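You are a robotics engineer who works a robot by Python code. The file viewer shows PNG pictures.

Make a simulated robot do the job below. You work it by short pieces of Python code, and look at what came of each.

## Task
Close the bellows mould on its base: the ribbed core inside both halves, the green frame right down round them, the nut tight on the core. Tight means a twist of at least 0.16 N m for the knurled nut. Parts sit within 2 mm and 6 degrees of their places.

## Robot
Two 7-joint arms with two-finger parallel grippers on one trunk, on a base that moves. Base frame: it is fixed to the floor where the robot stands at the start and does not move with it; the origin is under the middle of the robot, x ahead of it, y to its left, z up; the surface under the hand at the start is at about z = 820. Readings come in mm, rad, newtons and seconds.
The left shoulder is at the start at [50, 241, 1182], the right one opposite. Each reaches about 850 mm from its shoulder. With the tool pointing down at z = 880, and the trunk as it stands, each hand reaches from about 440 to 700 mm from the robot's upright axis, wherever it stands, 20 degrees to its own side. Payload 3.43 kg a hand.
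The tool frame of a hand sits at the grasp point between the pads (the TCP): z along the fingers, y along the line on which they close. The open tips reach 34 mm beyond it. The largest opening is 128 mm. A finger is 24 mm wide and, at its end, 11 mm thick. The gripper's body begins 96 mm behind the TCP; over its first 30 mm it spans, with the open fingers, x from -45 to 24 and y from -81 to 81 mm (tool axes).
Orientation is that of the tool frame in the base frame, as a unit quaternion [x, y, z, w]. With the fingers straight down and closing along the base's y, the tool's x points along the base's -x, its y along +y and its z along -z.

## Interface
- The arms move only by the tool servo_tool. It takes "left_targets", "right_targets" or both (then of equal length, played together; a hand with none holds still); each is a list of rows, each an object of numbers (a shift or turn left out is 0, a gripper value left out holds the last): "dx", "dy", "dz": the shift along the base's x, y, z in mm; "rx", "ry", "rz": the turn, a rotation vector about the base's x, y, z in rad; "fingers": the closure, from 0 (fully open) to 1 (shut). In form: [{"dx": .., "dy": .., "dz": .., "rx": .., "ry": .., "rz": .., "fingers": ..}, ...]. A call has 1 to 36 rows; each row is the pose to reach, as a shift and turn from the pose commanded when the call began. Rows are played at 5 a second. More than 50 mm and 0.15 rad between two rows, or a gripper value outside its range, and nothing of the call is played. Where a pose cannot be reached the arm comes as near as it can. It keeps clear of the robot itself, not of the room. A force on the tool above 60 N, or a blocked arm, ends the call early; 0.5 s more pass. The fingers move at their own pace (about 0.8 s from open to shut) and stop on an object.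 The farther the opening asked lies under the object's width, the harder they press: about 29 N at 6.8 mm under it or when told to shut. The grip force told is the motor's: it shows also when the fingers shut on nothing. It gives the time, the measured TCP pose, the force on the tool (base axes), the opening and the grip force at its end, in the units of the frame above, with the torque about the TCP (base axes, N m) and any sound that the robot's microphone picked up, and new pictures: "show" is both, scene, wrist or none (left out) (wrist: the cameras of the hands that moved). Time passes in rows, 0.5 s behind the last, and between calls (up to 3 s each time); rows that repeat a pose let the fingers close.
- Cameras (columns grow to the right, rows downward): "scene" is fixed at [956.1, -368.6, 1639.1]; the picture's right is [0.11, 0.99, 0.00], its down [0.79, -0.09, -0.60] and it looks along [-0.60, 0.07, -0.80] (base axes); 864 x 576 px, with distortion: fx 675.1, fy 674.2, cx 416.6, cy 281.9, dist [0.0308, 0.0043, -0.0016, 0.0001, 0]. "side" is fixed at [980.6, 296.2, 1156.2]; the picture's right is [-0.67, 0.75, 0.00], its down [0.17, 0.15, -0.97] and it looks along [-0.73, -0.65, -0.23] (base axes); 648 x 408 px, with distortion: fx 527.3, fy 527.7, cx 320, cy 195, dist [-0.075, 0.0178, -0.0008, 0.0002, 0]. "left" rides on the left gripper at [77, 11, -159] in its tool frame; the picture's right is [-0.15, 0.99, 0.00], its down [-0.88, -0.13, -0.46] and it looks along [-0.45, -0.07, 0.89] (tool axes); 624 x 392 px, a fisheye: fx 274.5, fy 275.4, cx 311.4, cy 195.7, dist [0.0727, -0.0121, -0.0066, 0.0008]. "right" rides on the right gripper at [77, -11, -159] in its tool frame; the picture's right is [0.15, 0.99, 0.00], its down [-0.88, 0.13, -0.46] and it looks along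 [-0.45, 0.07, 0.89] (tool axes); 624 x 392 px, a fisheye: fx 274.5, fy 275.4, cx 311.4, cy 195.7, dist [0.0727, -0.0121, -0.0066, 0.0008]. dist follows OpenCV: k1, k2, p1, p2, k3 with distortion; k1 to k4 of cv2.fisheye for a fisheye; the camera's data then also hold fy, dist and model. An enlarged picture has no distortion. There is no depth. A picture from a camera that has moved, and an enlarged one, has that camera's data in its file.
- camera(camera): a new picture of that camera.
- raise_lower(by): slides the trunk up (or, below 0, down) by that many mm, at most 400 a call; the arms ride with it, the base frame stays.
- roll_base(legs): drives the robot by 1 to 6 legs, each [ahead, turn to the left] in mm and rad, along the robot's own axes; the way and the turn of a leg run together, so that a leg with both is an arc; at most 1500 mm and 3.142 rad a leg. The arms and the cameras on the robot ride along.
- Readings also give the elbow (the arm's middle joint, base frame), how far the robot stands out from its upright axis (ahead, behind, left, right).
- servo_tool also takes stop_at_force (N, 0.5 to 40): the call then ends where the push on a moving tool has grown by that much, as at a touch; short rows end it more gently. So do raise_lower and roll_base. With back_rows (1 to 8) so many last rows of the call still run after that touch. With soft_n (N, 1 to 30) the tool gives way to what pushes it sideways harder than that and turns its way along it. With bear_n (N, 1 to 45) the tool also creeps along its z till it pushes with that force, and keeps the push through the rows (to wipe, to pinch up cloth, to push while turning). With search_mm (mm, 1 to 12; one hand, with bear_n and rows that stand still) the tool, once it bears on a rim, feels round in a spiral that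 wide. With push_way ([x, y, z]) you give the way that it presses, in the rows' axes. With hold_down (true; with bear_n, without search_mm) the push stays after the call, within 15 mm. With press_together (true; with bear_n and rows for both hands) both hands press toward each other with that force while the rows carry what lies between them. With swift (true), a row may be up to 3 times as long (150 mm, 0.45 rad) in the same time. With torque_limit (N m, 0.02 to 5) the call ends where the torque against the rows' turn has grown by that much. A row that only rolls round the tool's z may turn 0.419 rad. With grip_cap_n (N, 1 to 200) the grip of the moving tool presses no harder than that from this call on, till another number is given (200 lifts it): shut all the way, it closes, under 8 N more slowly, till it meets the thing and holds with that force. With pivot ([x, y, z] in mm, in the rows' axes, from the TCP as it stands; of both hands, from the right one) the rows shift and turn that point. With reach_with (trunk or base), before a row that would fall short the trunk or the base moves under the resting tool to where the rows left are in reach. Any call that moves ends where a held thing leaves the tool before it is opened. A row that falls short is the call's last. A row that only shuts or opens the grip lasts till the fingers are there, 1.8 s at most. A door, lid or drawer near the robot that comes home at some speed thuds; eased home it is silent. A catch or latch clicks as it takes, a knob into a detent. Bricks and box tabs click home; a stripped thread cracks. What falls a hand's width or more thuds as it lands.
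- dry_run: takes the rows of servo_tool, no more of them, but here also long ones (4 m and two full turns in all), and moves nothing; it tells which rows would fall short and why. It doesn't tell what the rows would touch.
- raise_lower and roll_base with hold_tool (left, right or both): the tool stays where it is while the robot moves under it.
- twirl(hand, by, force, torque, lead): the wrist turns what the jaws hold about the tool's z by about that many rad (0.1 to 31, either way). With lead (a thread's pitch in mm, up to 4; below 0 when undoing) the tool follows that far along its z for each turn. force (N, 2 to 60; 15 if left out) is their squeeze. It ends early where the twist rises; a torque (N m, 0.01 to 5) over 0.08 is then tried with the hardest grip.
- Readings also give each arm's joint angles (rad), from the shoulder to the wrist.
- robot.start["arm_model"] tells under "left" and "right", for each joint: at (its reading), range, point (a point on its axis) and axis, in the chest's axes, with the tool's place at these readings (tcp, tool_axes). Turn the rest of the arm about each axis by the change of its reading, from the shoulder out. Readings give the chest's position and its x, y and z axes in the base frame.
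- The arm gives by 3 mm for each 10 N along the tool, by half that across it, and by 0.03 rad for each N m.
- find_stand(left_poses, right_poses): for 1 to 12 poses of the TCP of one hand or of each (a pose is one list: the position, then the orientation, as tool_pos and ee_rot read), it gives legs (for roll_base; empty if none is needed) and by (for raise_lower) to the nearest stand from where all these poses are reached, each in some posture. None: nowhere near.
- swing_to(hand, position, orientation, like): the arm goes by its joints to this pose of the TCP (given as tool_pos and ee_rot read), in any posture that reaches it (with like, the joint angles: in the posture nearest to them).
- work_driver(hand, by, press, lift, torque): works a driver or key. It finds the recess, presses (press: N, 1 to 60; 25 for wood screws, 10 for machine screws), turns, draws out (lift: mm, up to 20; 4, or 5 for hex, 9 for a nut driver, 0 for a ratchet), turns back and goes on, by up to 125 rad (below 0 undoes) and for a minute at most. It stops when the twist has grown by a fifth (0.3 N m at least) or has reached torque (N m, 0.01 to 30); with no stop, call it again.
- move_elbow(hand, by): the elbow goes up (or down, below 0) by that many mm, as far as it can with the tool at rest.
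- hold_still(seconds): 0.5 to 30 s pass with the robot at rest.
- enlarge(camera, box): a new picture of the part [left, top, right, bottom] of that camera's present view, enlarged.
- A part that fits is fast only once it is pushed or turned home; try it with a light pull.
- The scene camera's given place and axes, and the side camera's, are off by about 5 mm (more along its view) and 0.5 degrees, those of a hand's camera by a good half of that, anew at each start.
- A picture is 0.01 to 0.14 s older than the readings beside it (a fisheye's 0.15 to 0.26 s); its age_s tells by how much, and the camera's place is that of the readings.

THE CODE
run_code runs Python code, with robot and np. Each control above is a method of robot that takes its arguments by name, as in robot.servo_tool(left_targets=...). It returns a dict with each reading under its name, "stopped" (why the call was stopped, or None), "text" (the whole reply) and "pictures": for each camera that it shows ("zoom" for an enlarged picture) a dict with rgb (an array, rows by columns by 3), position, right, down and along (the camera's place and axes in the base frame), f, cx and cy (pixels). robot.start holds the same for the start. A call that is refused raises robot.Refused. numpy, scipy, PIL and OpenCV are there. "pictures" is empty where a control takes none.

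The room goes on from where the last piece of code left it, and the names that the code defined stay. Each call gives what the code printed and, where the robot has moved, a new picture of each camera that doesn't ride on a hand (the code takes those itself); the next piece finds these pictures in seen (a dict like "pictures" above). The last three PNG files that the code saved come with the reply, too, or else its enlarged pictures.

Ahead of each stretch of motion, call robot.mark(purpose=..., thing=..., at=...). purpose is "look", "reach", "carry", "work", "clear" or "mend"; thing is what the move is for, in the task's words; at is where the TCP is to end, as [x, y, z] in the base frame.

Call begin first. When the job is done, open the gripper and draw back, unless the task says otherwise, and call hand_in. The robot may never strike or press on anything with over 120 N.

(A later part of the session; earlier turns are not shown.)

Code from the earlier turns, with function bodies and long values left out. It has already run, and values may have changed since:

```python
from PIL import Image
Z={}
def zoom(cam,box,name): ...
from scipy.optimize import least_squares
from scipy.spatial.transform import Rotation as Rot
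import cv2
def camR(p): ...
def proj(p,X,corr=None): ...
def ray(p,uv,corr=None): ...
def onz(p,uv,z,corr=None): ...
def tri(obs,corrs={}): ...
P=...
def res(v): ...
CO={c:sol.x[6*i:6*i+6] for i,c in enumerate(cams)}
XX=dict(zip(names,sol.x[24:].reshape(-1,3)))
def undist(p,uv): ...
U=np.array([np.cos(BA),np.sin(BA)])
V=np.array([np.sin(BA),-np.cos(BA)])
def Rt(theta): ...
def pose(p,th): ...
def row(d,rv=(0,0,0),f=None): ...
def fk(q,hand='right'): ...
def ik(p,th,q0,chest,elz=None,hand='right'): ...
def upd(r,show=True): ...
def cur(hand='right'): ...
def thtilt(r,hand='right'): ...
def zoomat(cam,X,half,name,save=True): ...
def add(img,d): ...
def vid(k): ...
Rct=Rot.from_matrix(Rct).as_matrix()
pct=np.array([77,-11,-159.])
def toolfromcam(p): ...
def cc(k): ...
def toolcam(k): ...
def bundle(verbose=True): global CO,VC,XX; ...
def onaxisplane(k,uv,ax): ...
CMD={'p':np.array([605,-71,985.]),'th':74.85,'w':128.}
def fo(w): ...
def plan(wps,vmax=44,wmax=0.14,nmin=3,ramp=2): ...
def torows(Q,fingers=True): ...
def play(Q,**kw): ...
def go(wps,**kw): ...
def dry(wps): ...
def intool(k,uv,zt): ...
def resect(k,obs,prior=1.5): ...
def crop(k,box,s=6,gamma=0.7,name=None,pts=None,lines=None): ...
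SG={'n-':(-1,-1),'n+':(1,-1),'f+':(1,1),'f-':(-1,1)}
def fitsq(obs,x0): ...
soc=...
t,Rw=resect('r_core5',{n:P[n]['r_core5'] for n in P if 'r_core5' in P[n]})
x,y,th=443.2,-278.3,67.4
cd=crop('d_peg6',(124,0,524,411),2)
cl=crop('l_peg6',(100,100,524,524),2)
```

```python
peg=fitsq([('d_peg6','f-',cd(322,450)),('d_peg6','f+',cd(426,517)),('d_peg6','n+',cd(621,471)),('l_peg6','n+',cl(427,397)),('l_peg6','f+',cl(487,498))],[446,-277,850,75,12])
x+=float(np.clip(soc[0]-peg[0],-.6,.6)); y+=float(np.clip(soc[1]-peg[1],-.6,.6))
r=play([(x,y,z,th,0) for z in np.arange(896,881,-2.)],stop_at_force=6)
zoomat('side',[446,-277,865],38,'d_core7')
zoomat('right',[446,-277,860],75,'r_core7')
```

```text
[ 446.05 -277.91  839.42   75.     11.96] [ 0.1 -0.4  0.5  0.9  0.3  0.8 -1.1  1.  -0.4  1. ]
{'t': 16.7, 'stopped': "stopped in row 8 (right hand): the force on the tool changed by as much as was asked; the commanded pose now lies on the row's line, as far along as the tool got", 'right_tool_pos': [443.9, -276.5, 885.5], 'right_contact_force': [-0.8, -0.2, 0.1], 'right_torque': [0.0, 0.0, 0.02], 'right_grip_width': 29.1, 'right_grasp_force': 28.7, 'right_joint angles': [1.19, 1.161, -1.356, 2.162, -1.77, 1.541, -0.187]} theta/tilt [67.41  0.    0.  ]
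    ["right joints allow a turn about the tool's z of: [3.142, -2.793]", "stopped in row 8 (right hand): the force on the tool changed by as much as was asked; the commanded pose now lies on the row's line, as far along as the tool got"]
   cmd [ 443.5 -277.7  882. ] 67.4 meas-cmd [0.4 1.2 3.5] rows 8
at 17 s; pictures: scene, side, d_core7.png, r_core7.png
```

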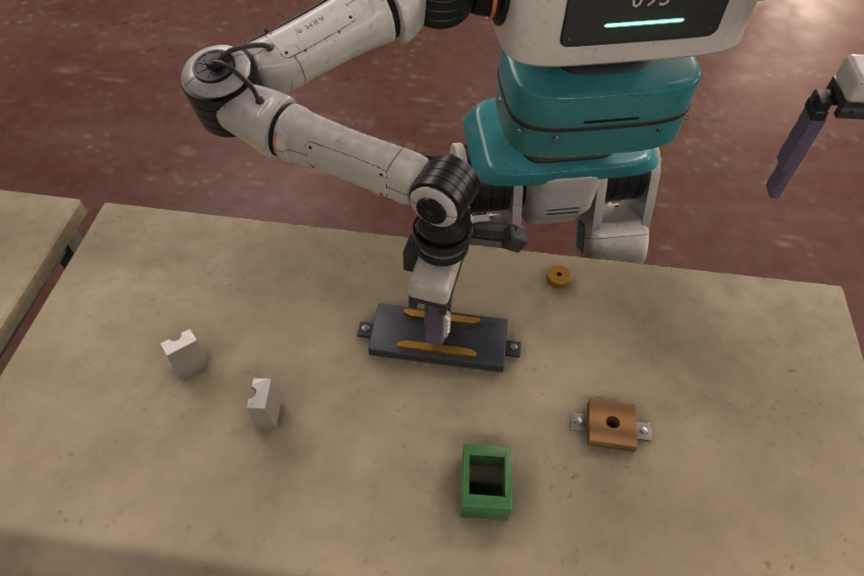

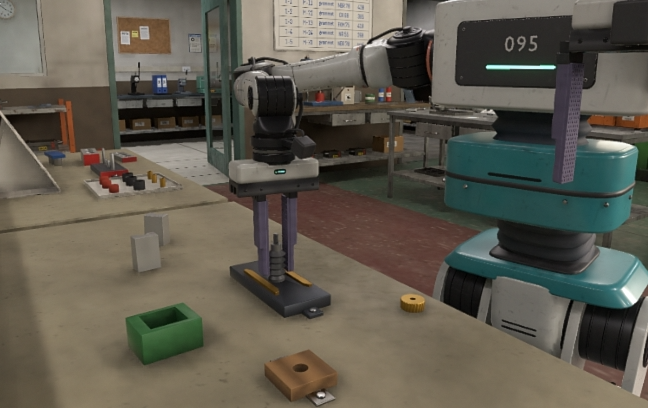

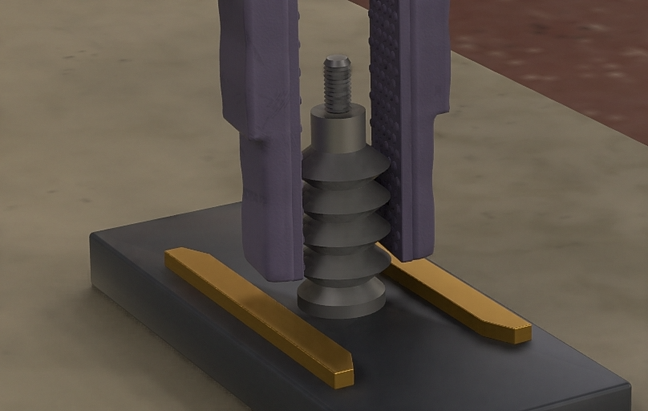

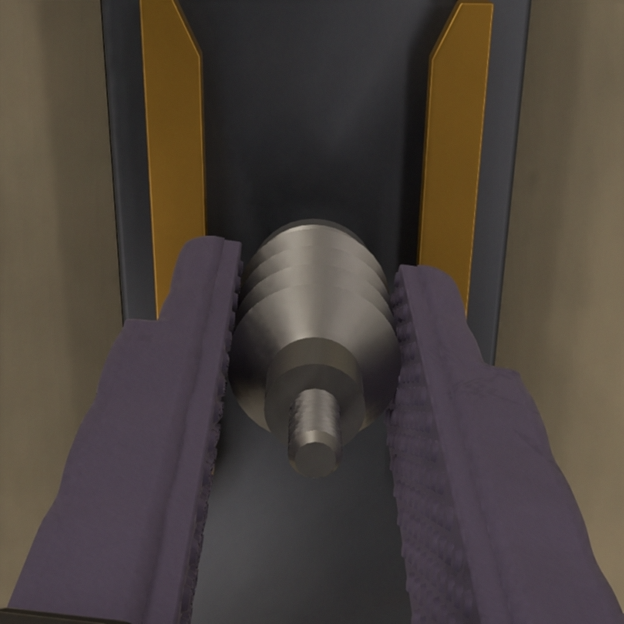

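```python
CMD['p'][2]=884.5
robot.mark(purpose='clear',thing='ribbed core',at=[444,-277,965])
r=play([(x,y,884.5,th,56)])
robot.mark(purpose='reach',thing='first mould half',at=[535,-517,867])
r=go([(x,y,935,th,56),(x+8,y-22,968,69,58),(522,-490,960,79,60),(532.8,-517.5,922,80.1,60)],vmax=42)
zoomat('right',[535,-517,860],55,'r_B8')
zoomat('side',[446,-277,865],38,'d_core8')
zoomat('scene',[446,-277,865],45,'s_core8')
```

```text
{'t': 17.4, 'stopped': None, 'right_tool_pos': [442.8, -276.1, 884.8], 'right_contact_force': [-0.1, 0.6, 0.0], 'right_torque': [-0.03, -0.01, -0.03], 'right_grip_width': 55.9, 'right_grasp_force': 0.0, 'right_joint angles': [1.19, 1.162, -1.358, 2.166, -1.77, 1.541, -0.185]} theta/tilt [67.41  0.    0.  ]
    ["right joints allow a turn about the tool's z of: [3.142, -2.793]"]
   cmd [ 443.5 -277.7  884.5] 67.4 meas-cmd [-0.7  1.6  0.3] rows 1
{'t': 20.0, 'stopped': None, 'right_tool_pos': [533.2, -518.3, 921.8], 'right_contact_force': [0.3, 0.1, -1.6], 'right_torque': [0.01, -0.01, 0.0], 'right_grip_width': 58.9, 'right_grasp_force': 0.1, 'right_joint angles': [1.267, 1.285, -1.257, 1.415, -1.66, 1.583, -1.281]} theta/tilt [80.35 -0.34 -0.13]
    ["right joints allow a turn about the tool's z of: [4.189, -1.745]"]
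   cmd [ 532.8 -517.5  922. ] 80.1 meas-cmd [ 0.4 -0.8 -0.2] rows 11
at 20 s; pictures: scene, side, r_B8.png, d_core8.png, s_core8.png
```

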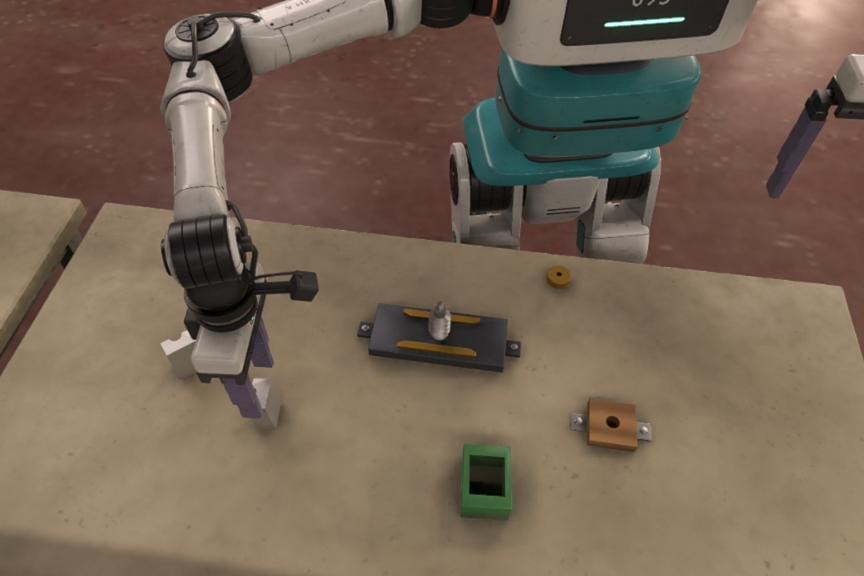

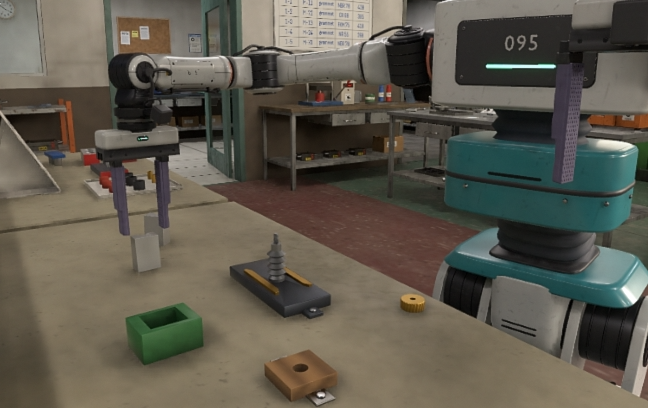

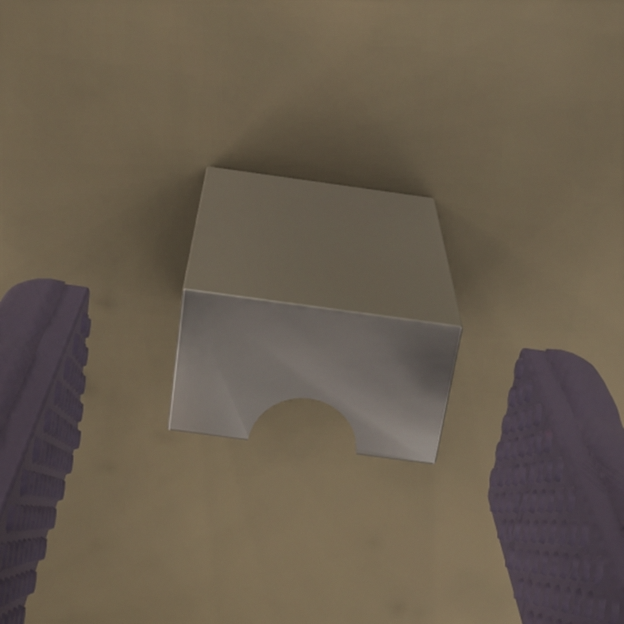

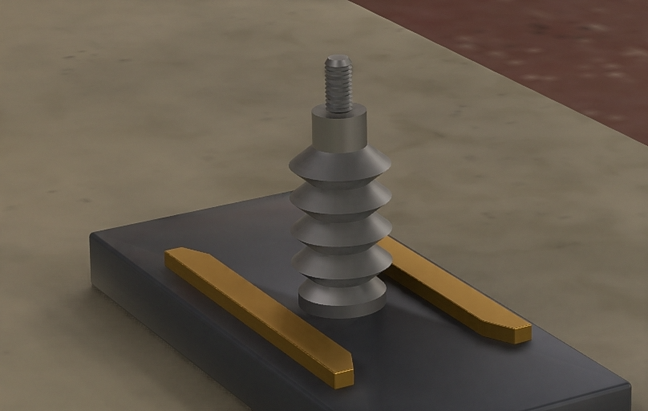

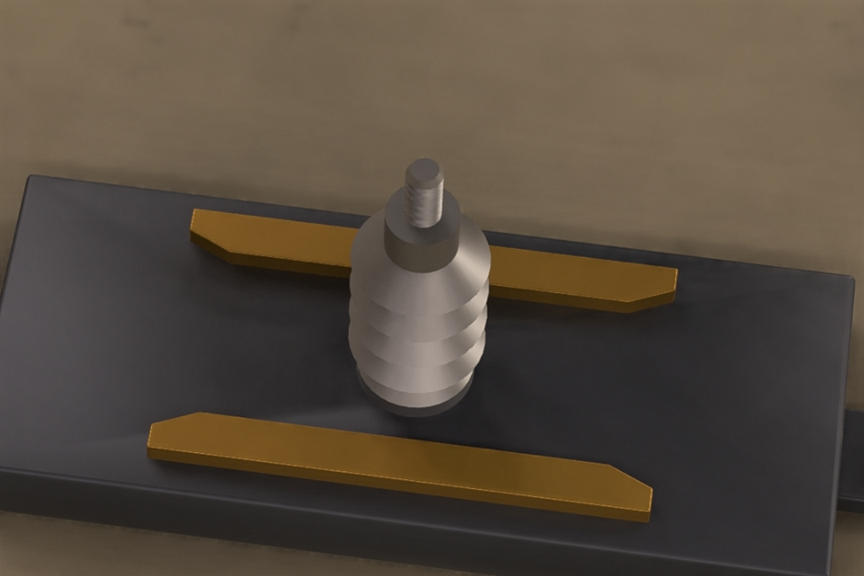

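```python
print('stud',tri({'d_core8':(339,58.5),'s_core8':(424,170)},CO))
obs={'B_bn':(183,289),'B_bf':(463,326),'B_ff':(436,463),'B_fn':(169,430),'Bb_bn':(207,167),'Bb_bf':(433,198)}
add('r_B8',obs)
t,Rw=resect('r_B8',obs,3)
for n,uv in obs.items():
    zt=(Rw.T@(XX[n]-t))[2]; print(n,(Rw.T@(XX[n]-t)).round(1),intool('r_B8',uv,zt).round(2))
zoomat('right',[445,-625,850],35,'r_A8')
```

```text
stud [ 445.4146 -277.16    910.6101]
resect [ 532.8 -516.7  926.2] theta [80.02 -0.04 -0.15] res [ 0.3 -1.  -0.1  1.8 -0.9  1.6 -1.5 -1.9  1.6 -0.7  0.9  0.2]
B_bn [  8.9 -17.7  48. ] [  8.74 -17.77  47.99]
B_bf [ 8.8 23.7 47.8] [ 9.1  23.68 47.76]
B_ff [-13.5  23.8  47.9] [-13.24  23.87  47.85]
B_fn [-13.5 -17.7  48.1] [-13.74 -17.44  48.05]
Bb_bn [ 12.8 -17.6 107.7] [ 12.63 -17.84 107.67]
Bb_bf [ 12.9  23.7 107.7] [ 12.91  23.53 107.71]
at 20 s; pictures: r_A8.png
```

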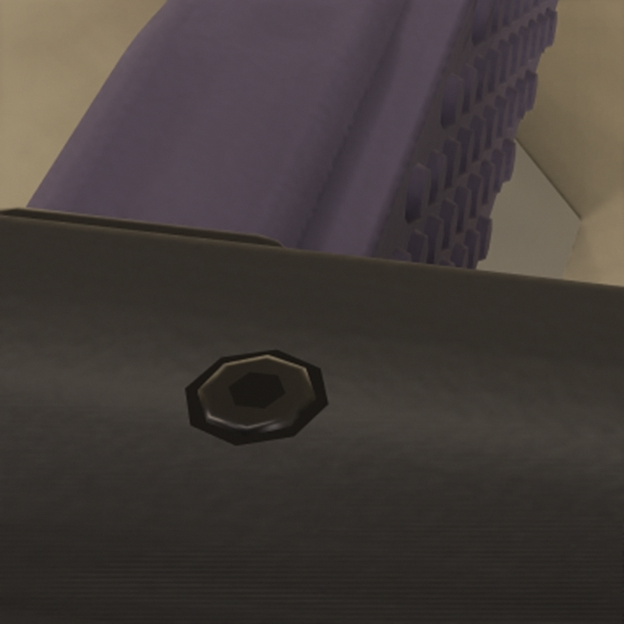

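```python
x,y=535.8,-517.7
r=go([(x,y,900,80.0,56),(x,y,866,80.0,50)],vmax=24)
r=play([(x,y,866,80.0,0)])
zoomat('right',[535,-517,860],62,'r_B9')
```

```text
{'t': 21.3, 'stopped': None, 'right_tool_pos': [536.3, -517.9, 868.3], 'right_contact_force': [-0.8, -0.3, 0.9], 'right_torque': [0.01, -0.02, -0.02], 'right_grip_width': 51.2, 'right_grasp_force': 0.2, 'right_joint angles': [1.169, 1.25, -1.288, 1.363, -1.672, 1.45, -1.297]} theta/tilt [80.18 -0.07  0.09]
    ["right joints allow a turn about the tool's z of: [4.189, -1.571]"]
   cmd [ 535.8 -517.7  866. ] 80.0 meas-cmd [ 0.5 -0.2  2.3] rows 5
{'t': 22.1, 'stopped': None, 'right_tool_pos': [536.5, -518.0, 868.3], 'right_contact_force': [0.7, -0.2, 0.0], 'right_torque': [-0.01, -0.04, 0.02], 'right_grip_width': 41.8, 'right_grasp_force': 29.1, 'right_joint angles': [1.169, 1.25, -1.288, 1.365, -1.672, 1.447, -1.297]} theta/tilt [80.18  0.09  0.07]
    ["right joints allow a turn about the tool's z of: [4.189, -1.571]"]
   cmd [ 535.8 -517.7  866. ] 80.0 meas-cmd [ 0.7 -0.3  2.3] rows 1
at 22 s; pictures: scene, side, r_B9.png
```

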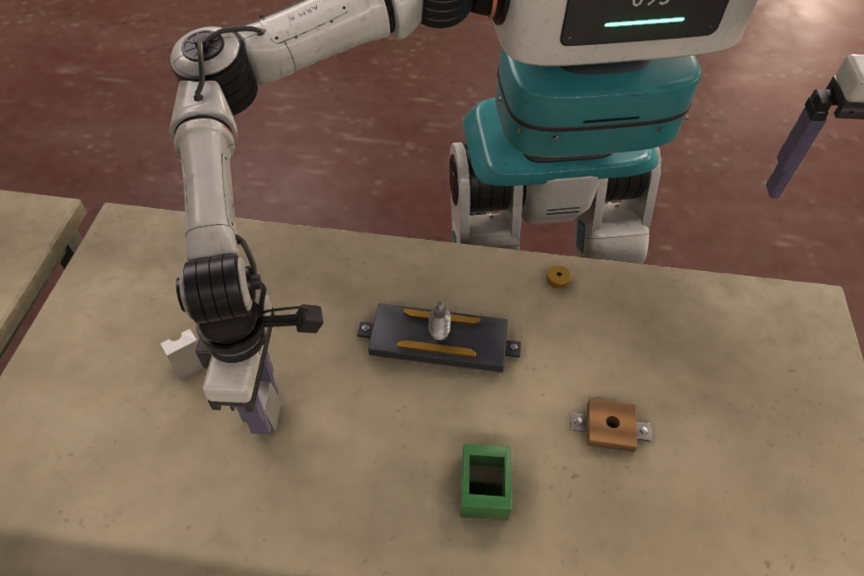

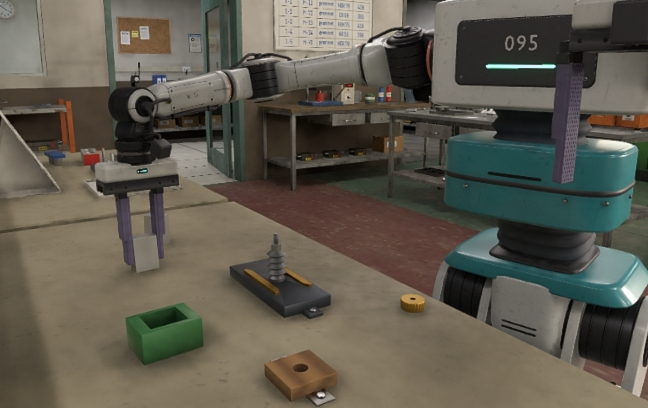

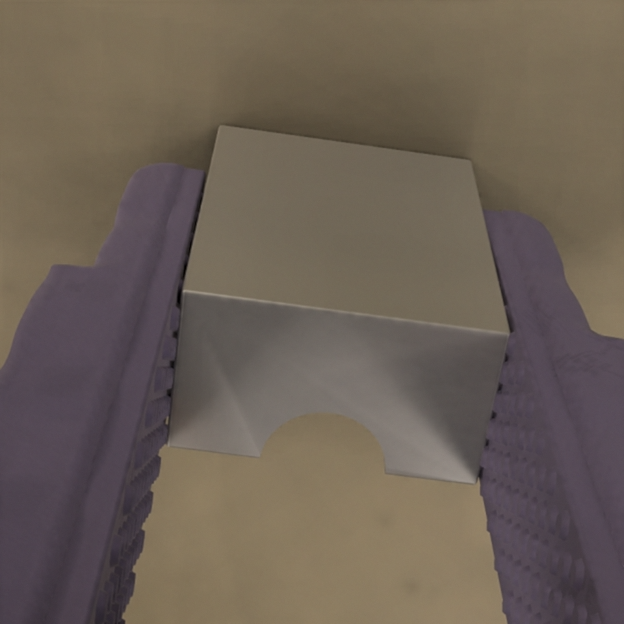

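```python
C0=np.array([443.5,-277.7]); BC=np.array([446.3,-277.05])
e=C0+69*U
robot.mark(purpose='carry',thing='first mould half',at=[float(e[0]),float(e[1]),884])
wps=[(x,y,893,80,0),(534,-470,918,79,0),(526,-290,918,75.5,0),(505,-226,914,74.85,0),(e[0],e[1],894,74.85,0)]
Q=plan(wps,vmax=42)
print(np.c_[(Q[:,:2]-C0)@U,(Q[:,:2]-C0)@V,Q[:,2]].round())
r=play(Q)
zoomat('right',[460,-225,860],85,'r_B10')
zoomat('side',[458,-232,865],42,'d_B10')
zoomat('scene',[458,-232,865],45,'s_B10')
```

```text
[[-208.  152.  879.]
 [-202.  150.  902.]
 [-169.  140.  917.]
 [-132.  128.  918.]
 [ -95.  117.  918.]
 [ -59.  106.  918.]
 [ -22.   94.  918.]
 [  14.   81.  918.]
 [  48.   63.  917.]
 [  70.   34.  910.]
 [  71.   11.  900.]
 [  69.   -0.  894.]]
{'t': 24.9, 'stopped': None, 'right_tool_pos': [461.3, -211.6, 894.6], 'right_contact_force': [1.0, -0.7, -1.3], 'right_torque': [-0.01, -0.01, -0.01], 'right_grip_width': 41.8, 'right_grasp_force': 28.7, 'right_joint angles': [1.204, 0.93, -1.325, 2.108, -1.784, 1.632, -0.162]} theta/tilt [74.89  0.27  0.21]
    ["right joints allow a turn about the tool's z of: [3.142, -2.793]"]
   cmd [ 461.5 -211.1  894. ] 74.85 meas-cmd [-0.2 -0.5  0.6] rows 12
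at 25 s; pictures: scene, side, r_B10.png, d_B10.png, s_B10.png
```

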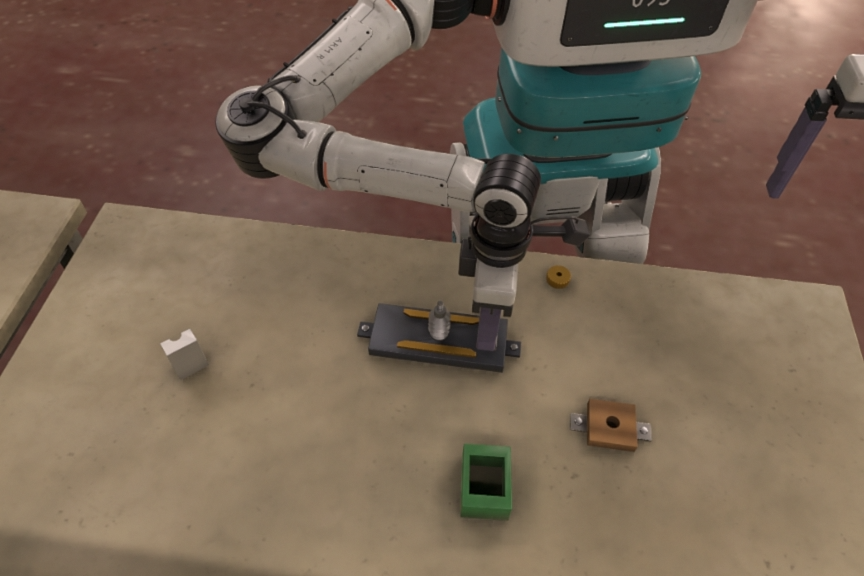

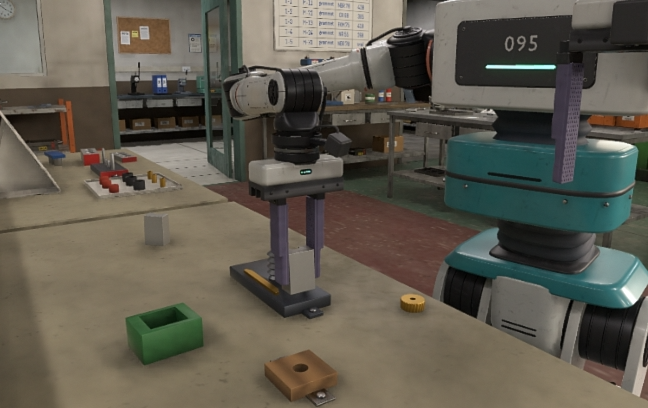

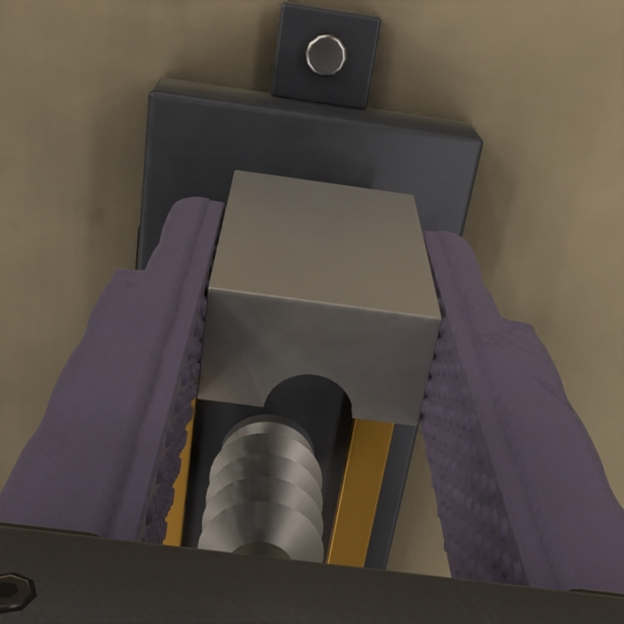

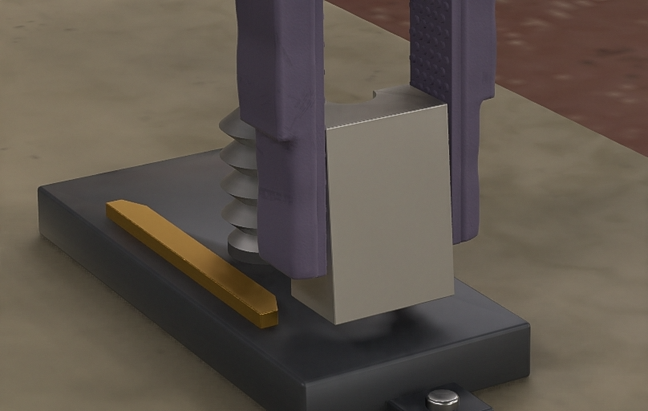

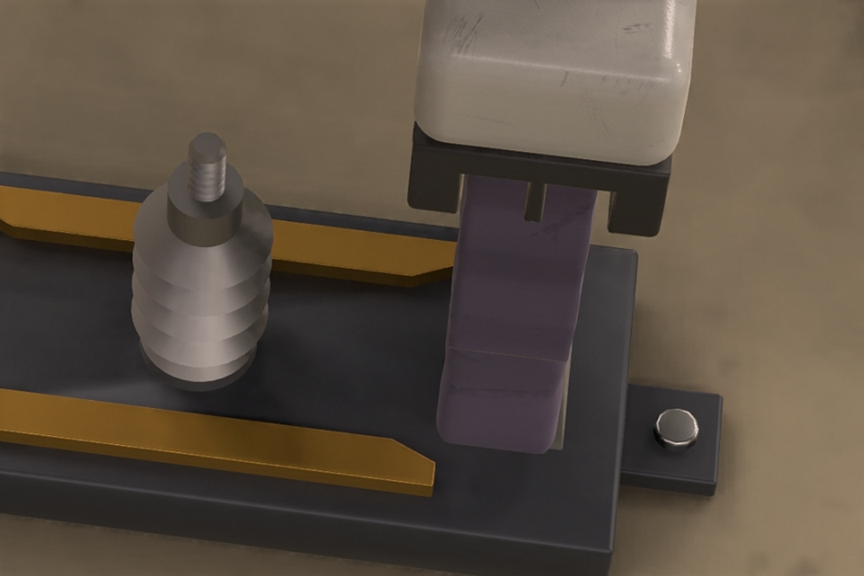

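```python
def uvz(X): X=np.array(X); return np.array([(X[:2]-BC)@U,(X[:2]-BC)@V,X[2]-835.2]).round(2)
def tri2(obs):
    X=tri(obs,CO)
    s=least_squares(lambda x:np.concatenate([proj(Z[k],x,cc(k) if k[0]!='l' else CO['l']+VC.get(vid(k),VC['l2']))[0]-uv for k,uv in obs.items()]),X)
    return s.x,np.abs(s.fun).max().round(1)
obs={'b_n+':(149,92),'b_f+':(483,141)}
t,Rw=resect('r_B10',obs,3); print('tool',uvz(t))
for n,a,b in [('bn',(208,287),(447,104)),('bf',(442,318),(325,129)),('b_bn',(235,170),(454,295)),('b_bf',(414,195),(336,325))]:
    X,e_=tri2({'r_B10':a,'d_B10':b}); print(n,uvz(X),e_,(Rw.T@(X-t)).round(1))
for uv in [(393,425),(365,565),(357,421),(331,562),(194,405),(182,545)]: print(uvz(onz(Z['r_B10'],uv,840.3,cc('r_B10'))))
```

```text
resect [ 467.2 -212.6  895. ] theta [75.01  0.11  0.2 ] res [ 0.2  0.2  0.1 -0.2]
tool [67.69  3.3  59.77]
bn [ 78.7  -17.78  69.71] 6.0 [ 11.1 -21.   -9.9]
bf [78.99 23.64 70.19] 4.5 [ 11.3  20.4 -10.4]
b_bn [ 82.61 -18.05   9.76] 4.3 [ 14.8 -21.4  50. ]
b_bf [83.06 23.34 10.42] 4.4 [15.1 20.  49.4]
[18.07 31.45  5.1 ]
[-29.28  32.03   5.1 ]
[17.9  21.77  5.1 ]
[-29.64  22.16   5.1 ]
[ 16.48 -21.5    5.1 ]
[-29.79 -20.77   5.1 ]
at 25 s; pictures: none, as the robot has not moved
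```

```python
zoomat('left',[462,-215,865],26,'l_B10')
c1=crop('r_B10',(120,60,520,350),3,0.8,'c1')
c2=crop('r_B10',(140,340,460,590),3,0.8,'c2')
```

```text
at 25 s; pictures: l_B10.png, c1.png, c2.png
```

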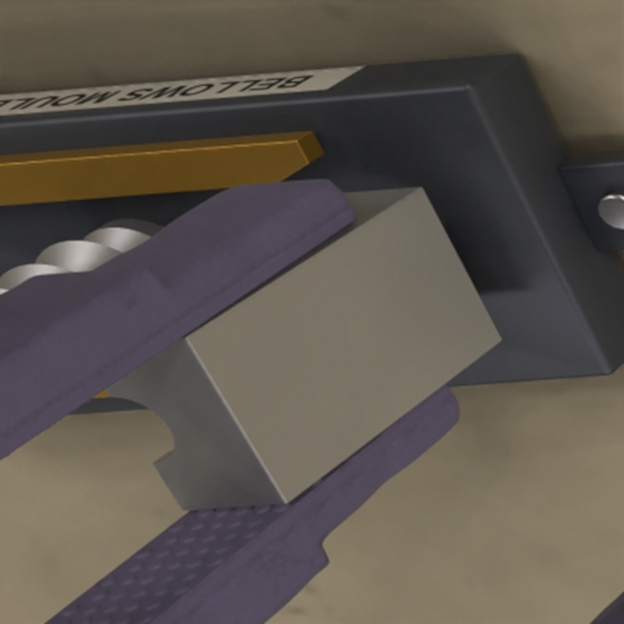

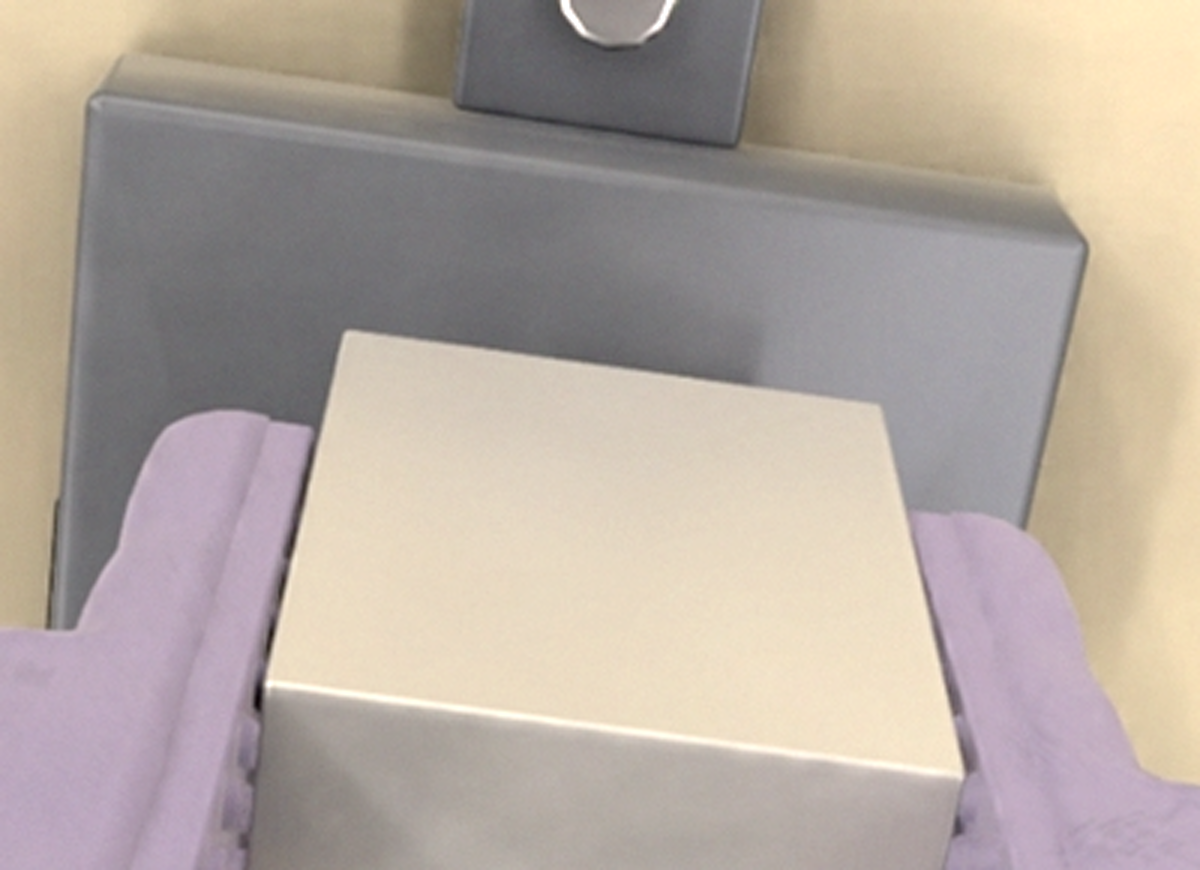

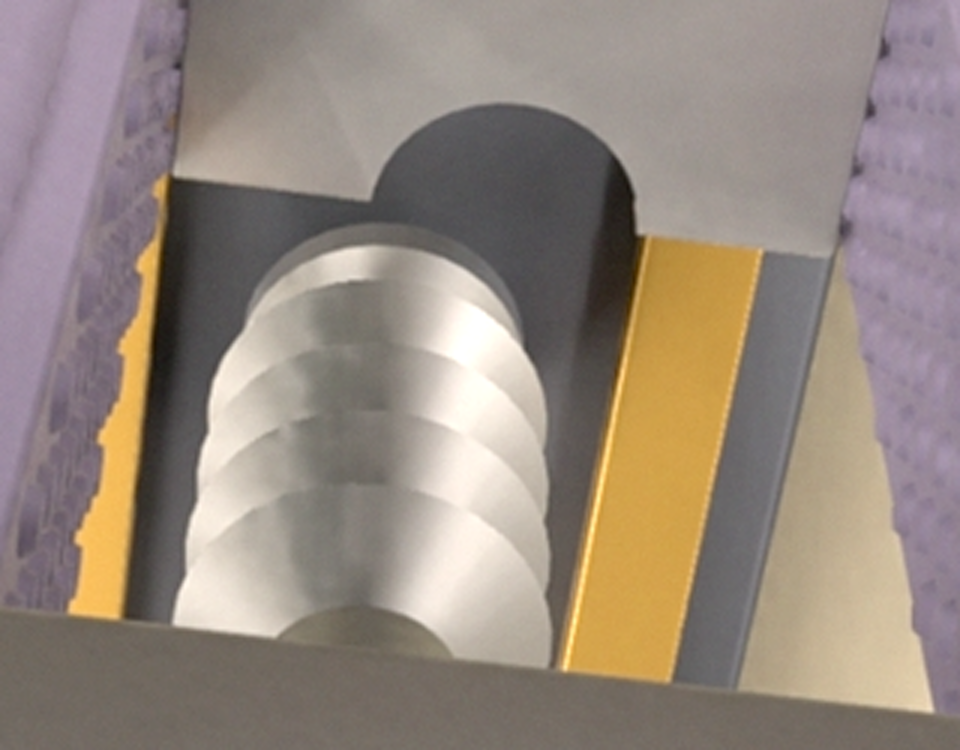

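```python
def W(u,v,z): return np.r_[BC+u*U+v*V,835.2+z]
def resect2(k,obs,lines=(),prior=3,rp=.004):
    """obs: name/point->uv ; lines: (uv, z_rel, 'U'/'V', value)"""
    cam=k[0]
    X=np.array([XX[n] if isinstance(n,str) else n for n in obs]); uv=np.array(list(obs.values()),float)
    def res(v):
        r=list(((proj(Z[k],X,CO[cam]+v)-uv)/1.2).ravel()) if len(obs) else []
        for p_,z,a,val in lines:
            x=onz(Z[k],p_,835.2+z,CO[cam]+v); r.append(((x[:2]-BC)@(U if a=='U' else V)-val)/.2)
        return np.r_[r,v/np.array([prior]*3+[rp]*3)]
    s=least_squares(res,np.zeros(6),x_scale='jac')
    v=CO[cam]+s.x; R=camR(Z[k]); c=Z[k]['position']+R@v[:3]; R=R@Rot.from_rotvec(v[3:]).as_matrix()
    VC[vid(k)]=s.x
    if cam!='r': print('res',s.fun.round(1)); return
    ct=pct+Rct@CO['r'][:3]; Rc=Rct@Rot.from_rotvec(CO['r'][3:]).as_matrix()
    Rw=R@Rc.T; t=c-Rw@ct
    print('resect',t.round(1),uvz(t),'theta',np.degrees([np.arctan2(Rw[1,0],Rw[0,0]),Rw[0,2],Rw[1,2]]).round(2),'res',s.fun.round(1))
    return t,Rw
for n in ['b_n-','b_n+','b_f+','b_f-','r_n-','r_n+','r_f+','r_f-']: print(n,uvz(XX[n]))
t,Rw=resect2('r_B10',{'b_n+':c1(90,96),'b_f+':c1(1087,243)},[(c2(169,180),5.1,'V',-21.5),(c2(124,615),5.1,'V',-21.5),(c2(644,240),5.1,'V',21.5),(c2(565,668),5.1,'V',21.5),(c2(763,252),5.1,'V',31.7),(c2(672,680),5.1,'V',31.7)])
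resect2('l_B10',{'b_n+':(468,86),'b_f+':(610,373),'r_n+':(299,140)})
for n,a,b,c in [('bn',c1(265,684),(447,104),(187,338)),('bf',c1(965,776),(325,129),(286,504)),('b_bn',c1(344,330),(454,295),(421,187)),('b_bf',c1(881,405),(336,325),(502,339))]:
    X,e_=tri2({'r_B10':a,'d_B10':b,'l_B10':c}); print(n,uvz(X),e_,(Rw.T@(X-t)).round(1),uvz(tri2({'d_B10':b,'l_B10':c})[0]))
```

```text
b_n- [-94.8  -39.53  -0.56]
b_n+ [ 94.55 -39.51  -0.51]
b_f+ [94.74 39.27 -0.41]
b_f- [-94.73  39.26  -0.18]
r_n- [-55.25 -31.83   5.06]
r_n+ [ 55.15 -31.78   4.9 ]
r_f+ [55.11 31.68  5.16]
r_f- [-55.01  31.87   5.39]
resect [ 467.1 -212.2  896.8] [68.02  3.15 61.59] theta [74.93  0.18  0.17] res [ 0.6  0.5 -0.2 -0.6  0.6  0.6 -2.  -0.6  0.7  0.8  2.  -0.1 -0.4 -0.1  0.3  0.4]
res [ 0.3  0.1  0.2 -0.4 -0.4  0.3  0.3 -0.2  0.2  0.4  0.1 -0.2]
bn [ 77.27 -18.69  68.59] 6.1 [  9.3 -21.8  -7. ] [ 78.11 -19.95  69.2 ]
bf [77.77 23.14 69.38] 6.7 [ 9.7 20.  -7.7] [77.91 21.82 69.3 ]
b_bn [ 81.59 -19.04   9.  ] 5.4 [ 13.4 -22.3  52.6] [ 81.65 -19.91   9.12]
b_bf [82.19 22.67  9.48] 6.4 [14.  19.4 52.2] [82.32 21.55  9.43]
at 25 s; pictures: none, as the robot has not moved
```

```python
a=zoomat('right',[460,-225,860],85,'r_B11',False)
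b=zoomat('side',[458,-232,865],42,'d_B11')
print({k:v for k,v in a.items() if k!='rgb'},{k:v for k,v in Z['r_B10'].items() if k!='rgb'})
print(robot.camera(camera='right')['text'])
c1=crop('r_B11',(120,60,520,350),3,0.8,'c1')
c2=crop('r_B11',(140,340,460,590),3,0.8,'c2')
```

```text
{'position': array([ 469.9, -135.5, 1055. ]), 'right': array([ 0.9933, -0.1152,  0.001 ]), 'down': array([-0.1031, -0.8859,  0.4523]), 'along': array([-0.0512, -0.4493, -0.8919]), 'f': 949.5, 'cx': 313.3, 'cy': 352.8, 'age_s': 0.229} {'position': array([ 469.9, -135.5, 1055. ]), 'right': array([ 0.9933, -0.1152,  0.001 ]), 'down': array([-0.1031, -0.8859,  0.4523]), 'along': array([-0.0512, -0.4493, -0.8919]), 'f': 949.5, 'cx': 313.3, 'cy': 352.8, 'age_s': 0.229}
taken
at 25 s; pictures: d_B11.png, c1.png, c2.png
```

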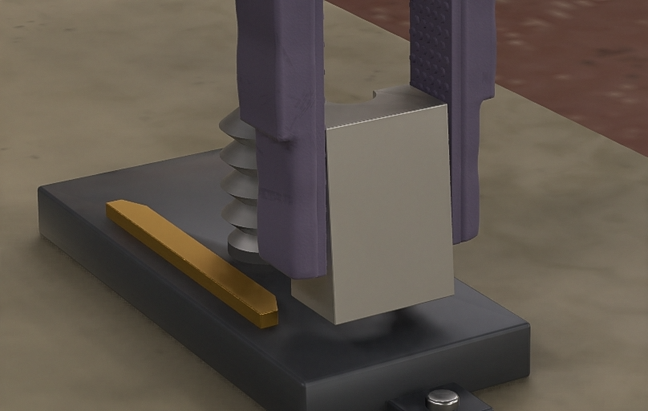

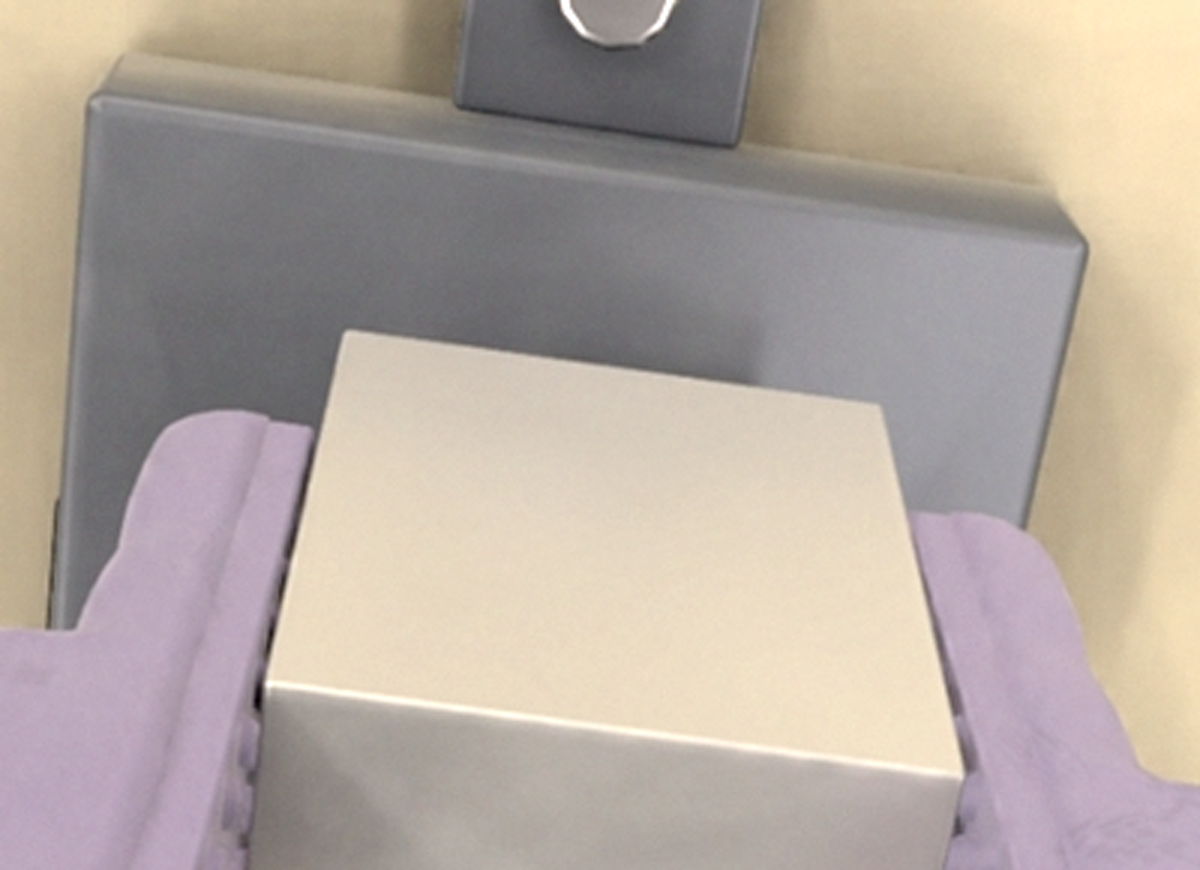

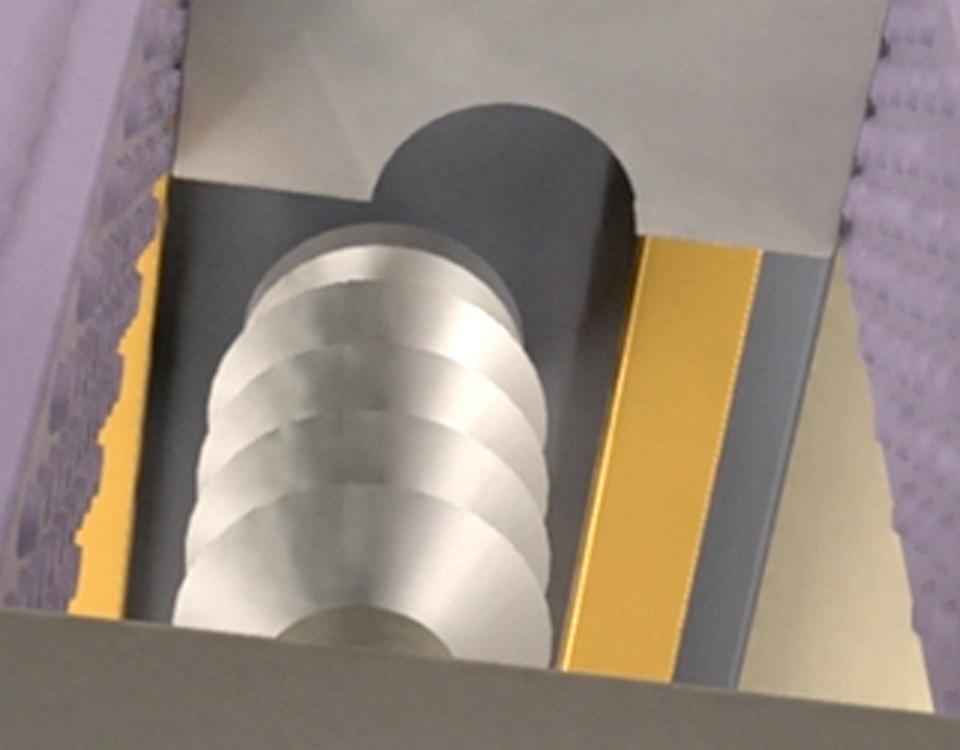

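```python
def cu(u,v=0,c=None): return (C0 if c is None else c)+u*U+v*V
Q=[(*cu(u,-.5),z,74.85,0) for u,z in [(67.5,891.5),(66,889),(65,887),(65,885.5),(65,884.5),(65,883.5),(65,882.5),(65,881.5)]]
r=play(Q,stop_at_force=3.5)
zoomat('right',[460,-225,860],85,'r_B12',False)
zoomat('side',[458,-232,865],42,'d_B12')
zoomat('left',[462,-215,865],26,'l_B12')
c1=crop('r_B12',(120,20,520,600),2,0.8,'c1')
```

```text
{'t': 27.1, 'stopped': "stopped in row 8 (right hand): the force on the tool changed by as much as was asked; the commanded pose now lies on the row's line, as far along as the tool got", 'right_tool_pos': [458.9, -214.8, 886.8], 'right_contact_force': [-0.2, -0.3, 0.5], 'right_torque': [-0.04, -0.01, -0.02], 'right_grip_width': 41.8, 'right_grasp_force': 29.8, 'right_joint angles': [1.211, 0.946, -1.36, 2.11, -1.791, 1.602, -0.169]} theta/tilt [75.05  0.02  0.16]
    ["right joints allow a turn about the tool's z of: [3.142, -2.793]", "stopped in row 8 (right hand): the force on the tool changed by as much as was asked; the commanded pose now lies on the row's line, as far along as the tool got"]
   cmd [ 460.  -214.8  881.5] 74.85 meas-cmd [-1.1  0.   5.3] rows 8
at 27 s; pictures: scene, side, d_B12.png, l_B12.png, c1.png
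```

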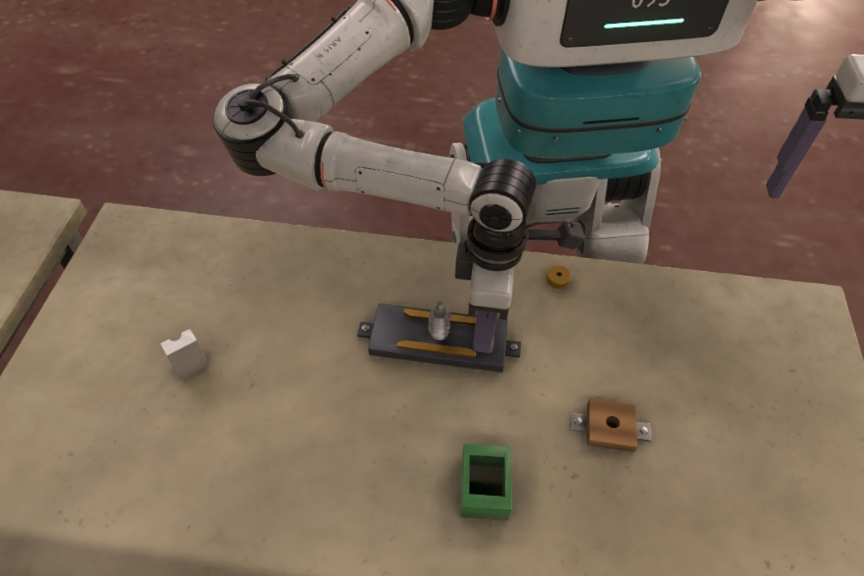

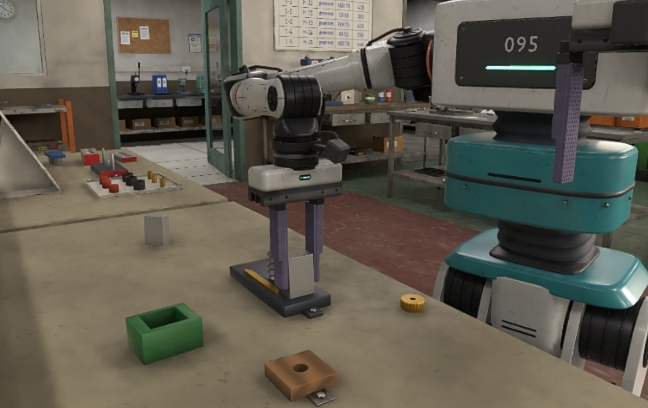

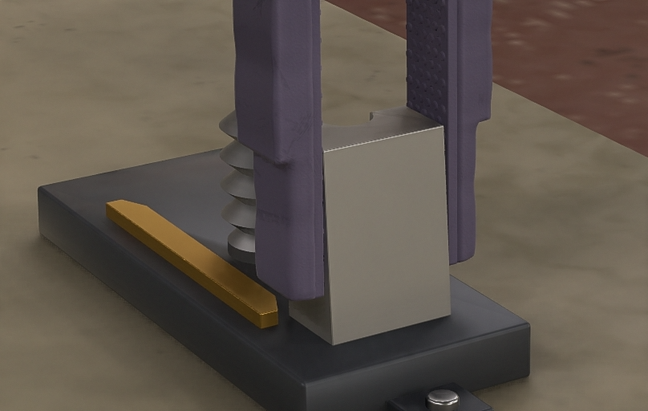

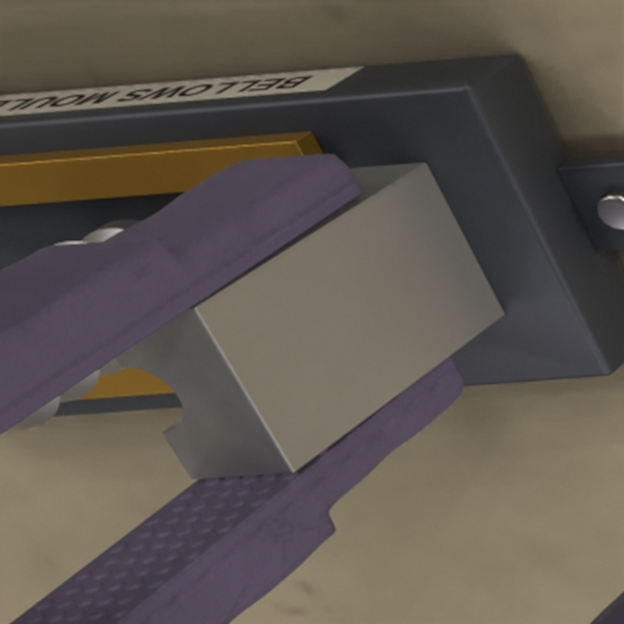

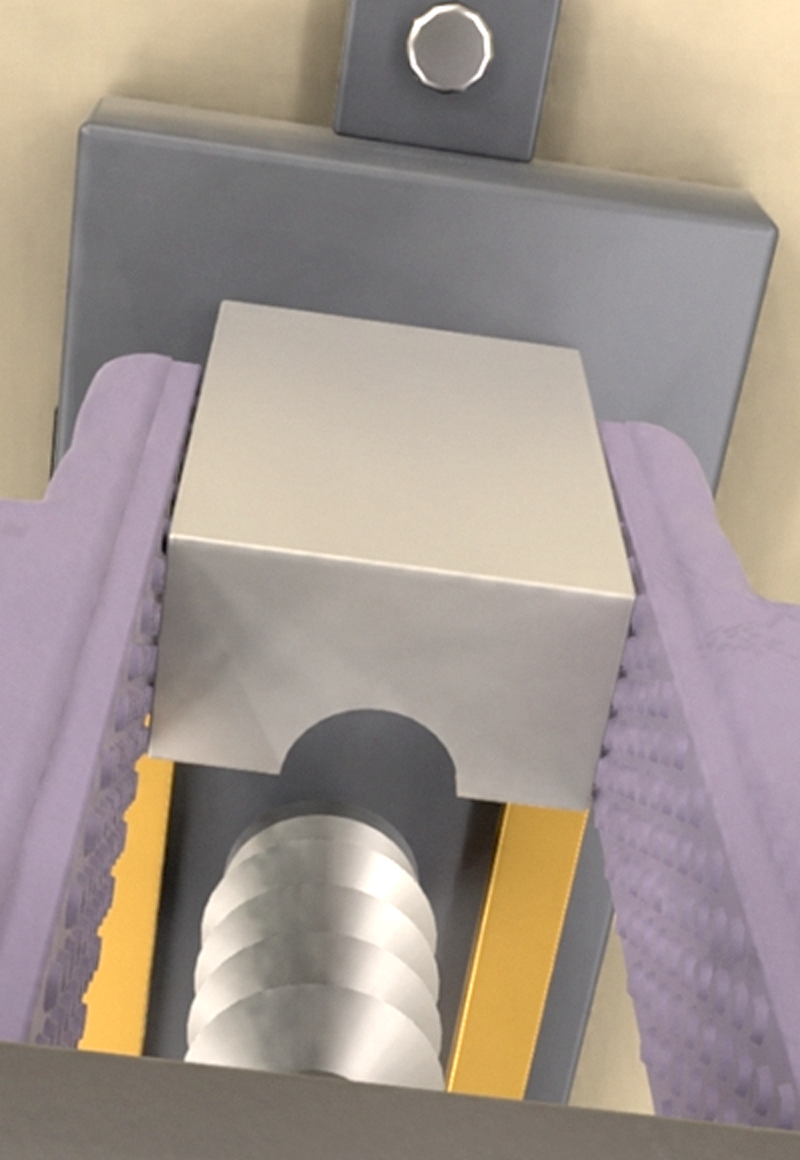

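```python
CMD['p'][2]=884.3
t,Rw=resect2('r_B12',{'b_n+':c1(81,124),'b_f+':c1(778,230)},[(c1(174,762),5.1,'V',-21.5),(c1(141,1052),5.1,'V',-21.5),(c1(505,803),5.1,'V',21.5),(c1(448,1090),5.1,'V',21.5),(c1(587,812),5.1,'V',31.7),(c1(523,1097),5.1,'V',31.7)])
resect2('l_B12',{'b_n+':(468,86),'b_f+':(610,373),'r_n+':(299,140)})
for n,a,b,c in [('bn',c1(169,535),(443,126),(195,306)),('bf',c1(635,596),(322,152),(295,473)),('b_bn',c1(222,300),(450,315),(425,163)),('b_bf',c1(579,350),(333,345),(505,314))]:
    X,e_=tri2({'r_B12':a,'d_B12':b,'l_B12':c}); print(n,uvz(X),e_,(Rw.T@(X-t)).round(1),uvz(tri2({'d_B12':b,'l_B12':c})[0]))
for uv in [c1(149,755),c1(590,810)]: print(uvz(onz(Z['r_B12'],uv,835.2+60,cc('r_B12'))))
print(uvz(onz(Z['d_B12'],(290,316),835.2,CO['d'])))
```

```text
resect [ 461.8 -215.6  887. ] [63.4  -1.12 51.77] theta [75.02  0.14  0.14] res [ 0.5  0.8 -0.6 -1.   0.7  0.5 -1.9 -0.6  0.3  1.   0.6 -0.3 -0.  -0.1  0.  -0.4]
res [ 0.3  0.1  0.2 -0.4 -0.4  0.3  0.2 -0.2  0.2  0.4  0.1 -0.2]
bn [ 73.18 -21.88  60.2 ] 1.1 [  9.9 -20.7  -8.4] [ 72.93 -21.92  60.09]
bf [73.53 20.06 60.46] 1.4 [10.1 21.2 -8.6] [73.4  20.33 60.43]
b_bn [ 77.29 -21.81   0.64] 1.3 [ 13.8 -20.7  51.1] [ 76.78 -21.6    0.33]
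b_bf [77.69 19.8   0.82] 0.6 [14.1 20.9 51. ] [77.61 19.92  0.79]
[ 50.88 -21.53  60.  ]
[50.99 20.28 60.  ]
[50.39 19.48  0.  ]
at 27 s; pictures: none, as the robot has not moved
```

```python
e=cu(14.3,.3)
robot.mark(purpose='work',thing='first mould half, slid onto the core',at=[float(e[0]),float(e[1]),885])
us=[63,60,56,51,46,41,36,31,27,23,20,18,16.5,15.3,14.3]
Q=[(*cu(u,.3),884.7,74.85,0) for u in us]
r=play(Q,stop_at_force=5)
zoomat('right',[450,-262,860],75,'r_B13')
zoomat('side',[446,-277,865],38,'d_B13')
zoomat('scene',[446,-277,865],45,'s_B13')
```

```text
{'t': 30.5, 'stopped': None, 'right_tool_pos': [448.1, -263.2, 886.9], 'right_contact_force': [-1.1, 0.9, 2.8], 'right_torque': [-0.01, 0.01, -0.04], 'right_grip_width': 41.8, 'right_grasp_force': 28.8, 'right_joint angles': [1.185, 1.115, -1.339, 2.155, -1.773, 1.56, -0.288]} theta/tilt [75.05  0.11  0.23]
    ["right joints allow a turn about the tool's z of: [3.316, -2.618]"]
   cmd [ 447.5 -264.   884.7] 74.85 meas-cmd [0.6 0.8 2.2] rows 15
at 30 s; pictures: scene, side, r_B13.png, d_B13.png, s_B13.png
```

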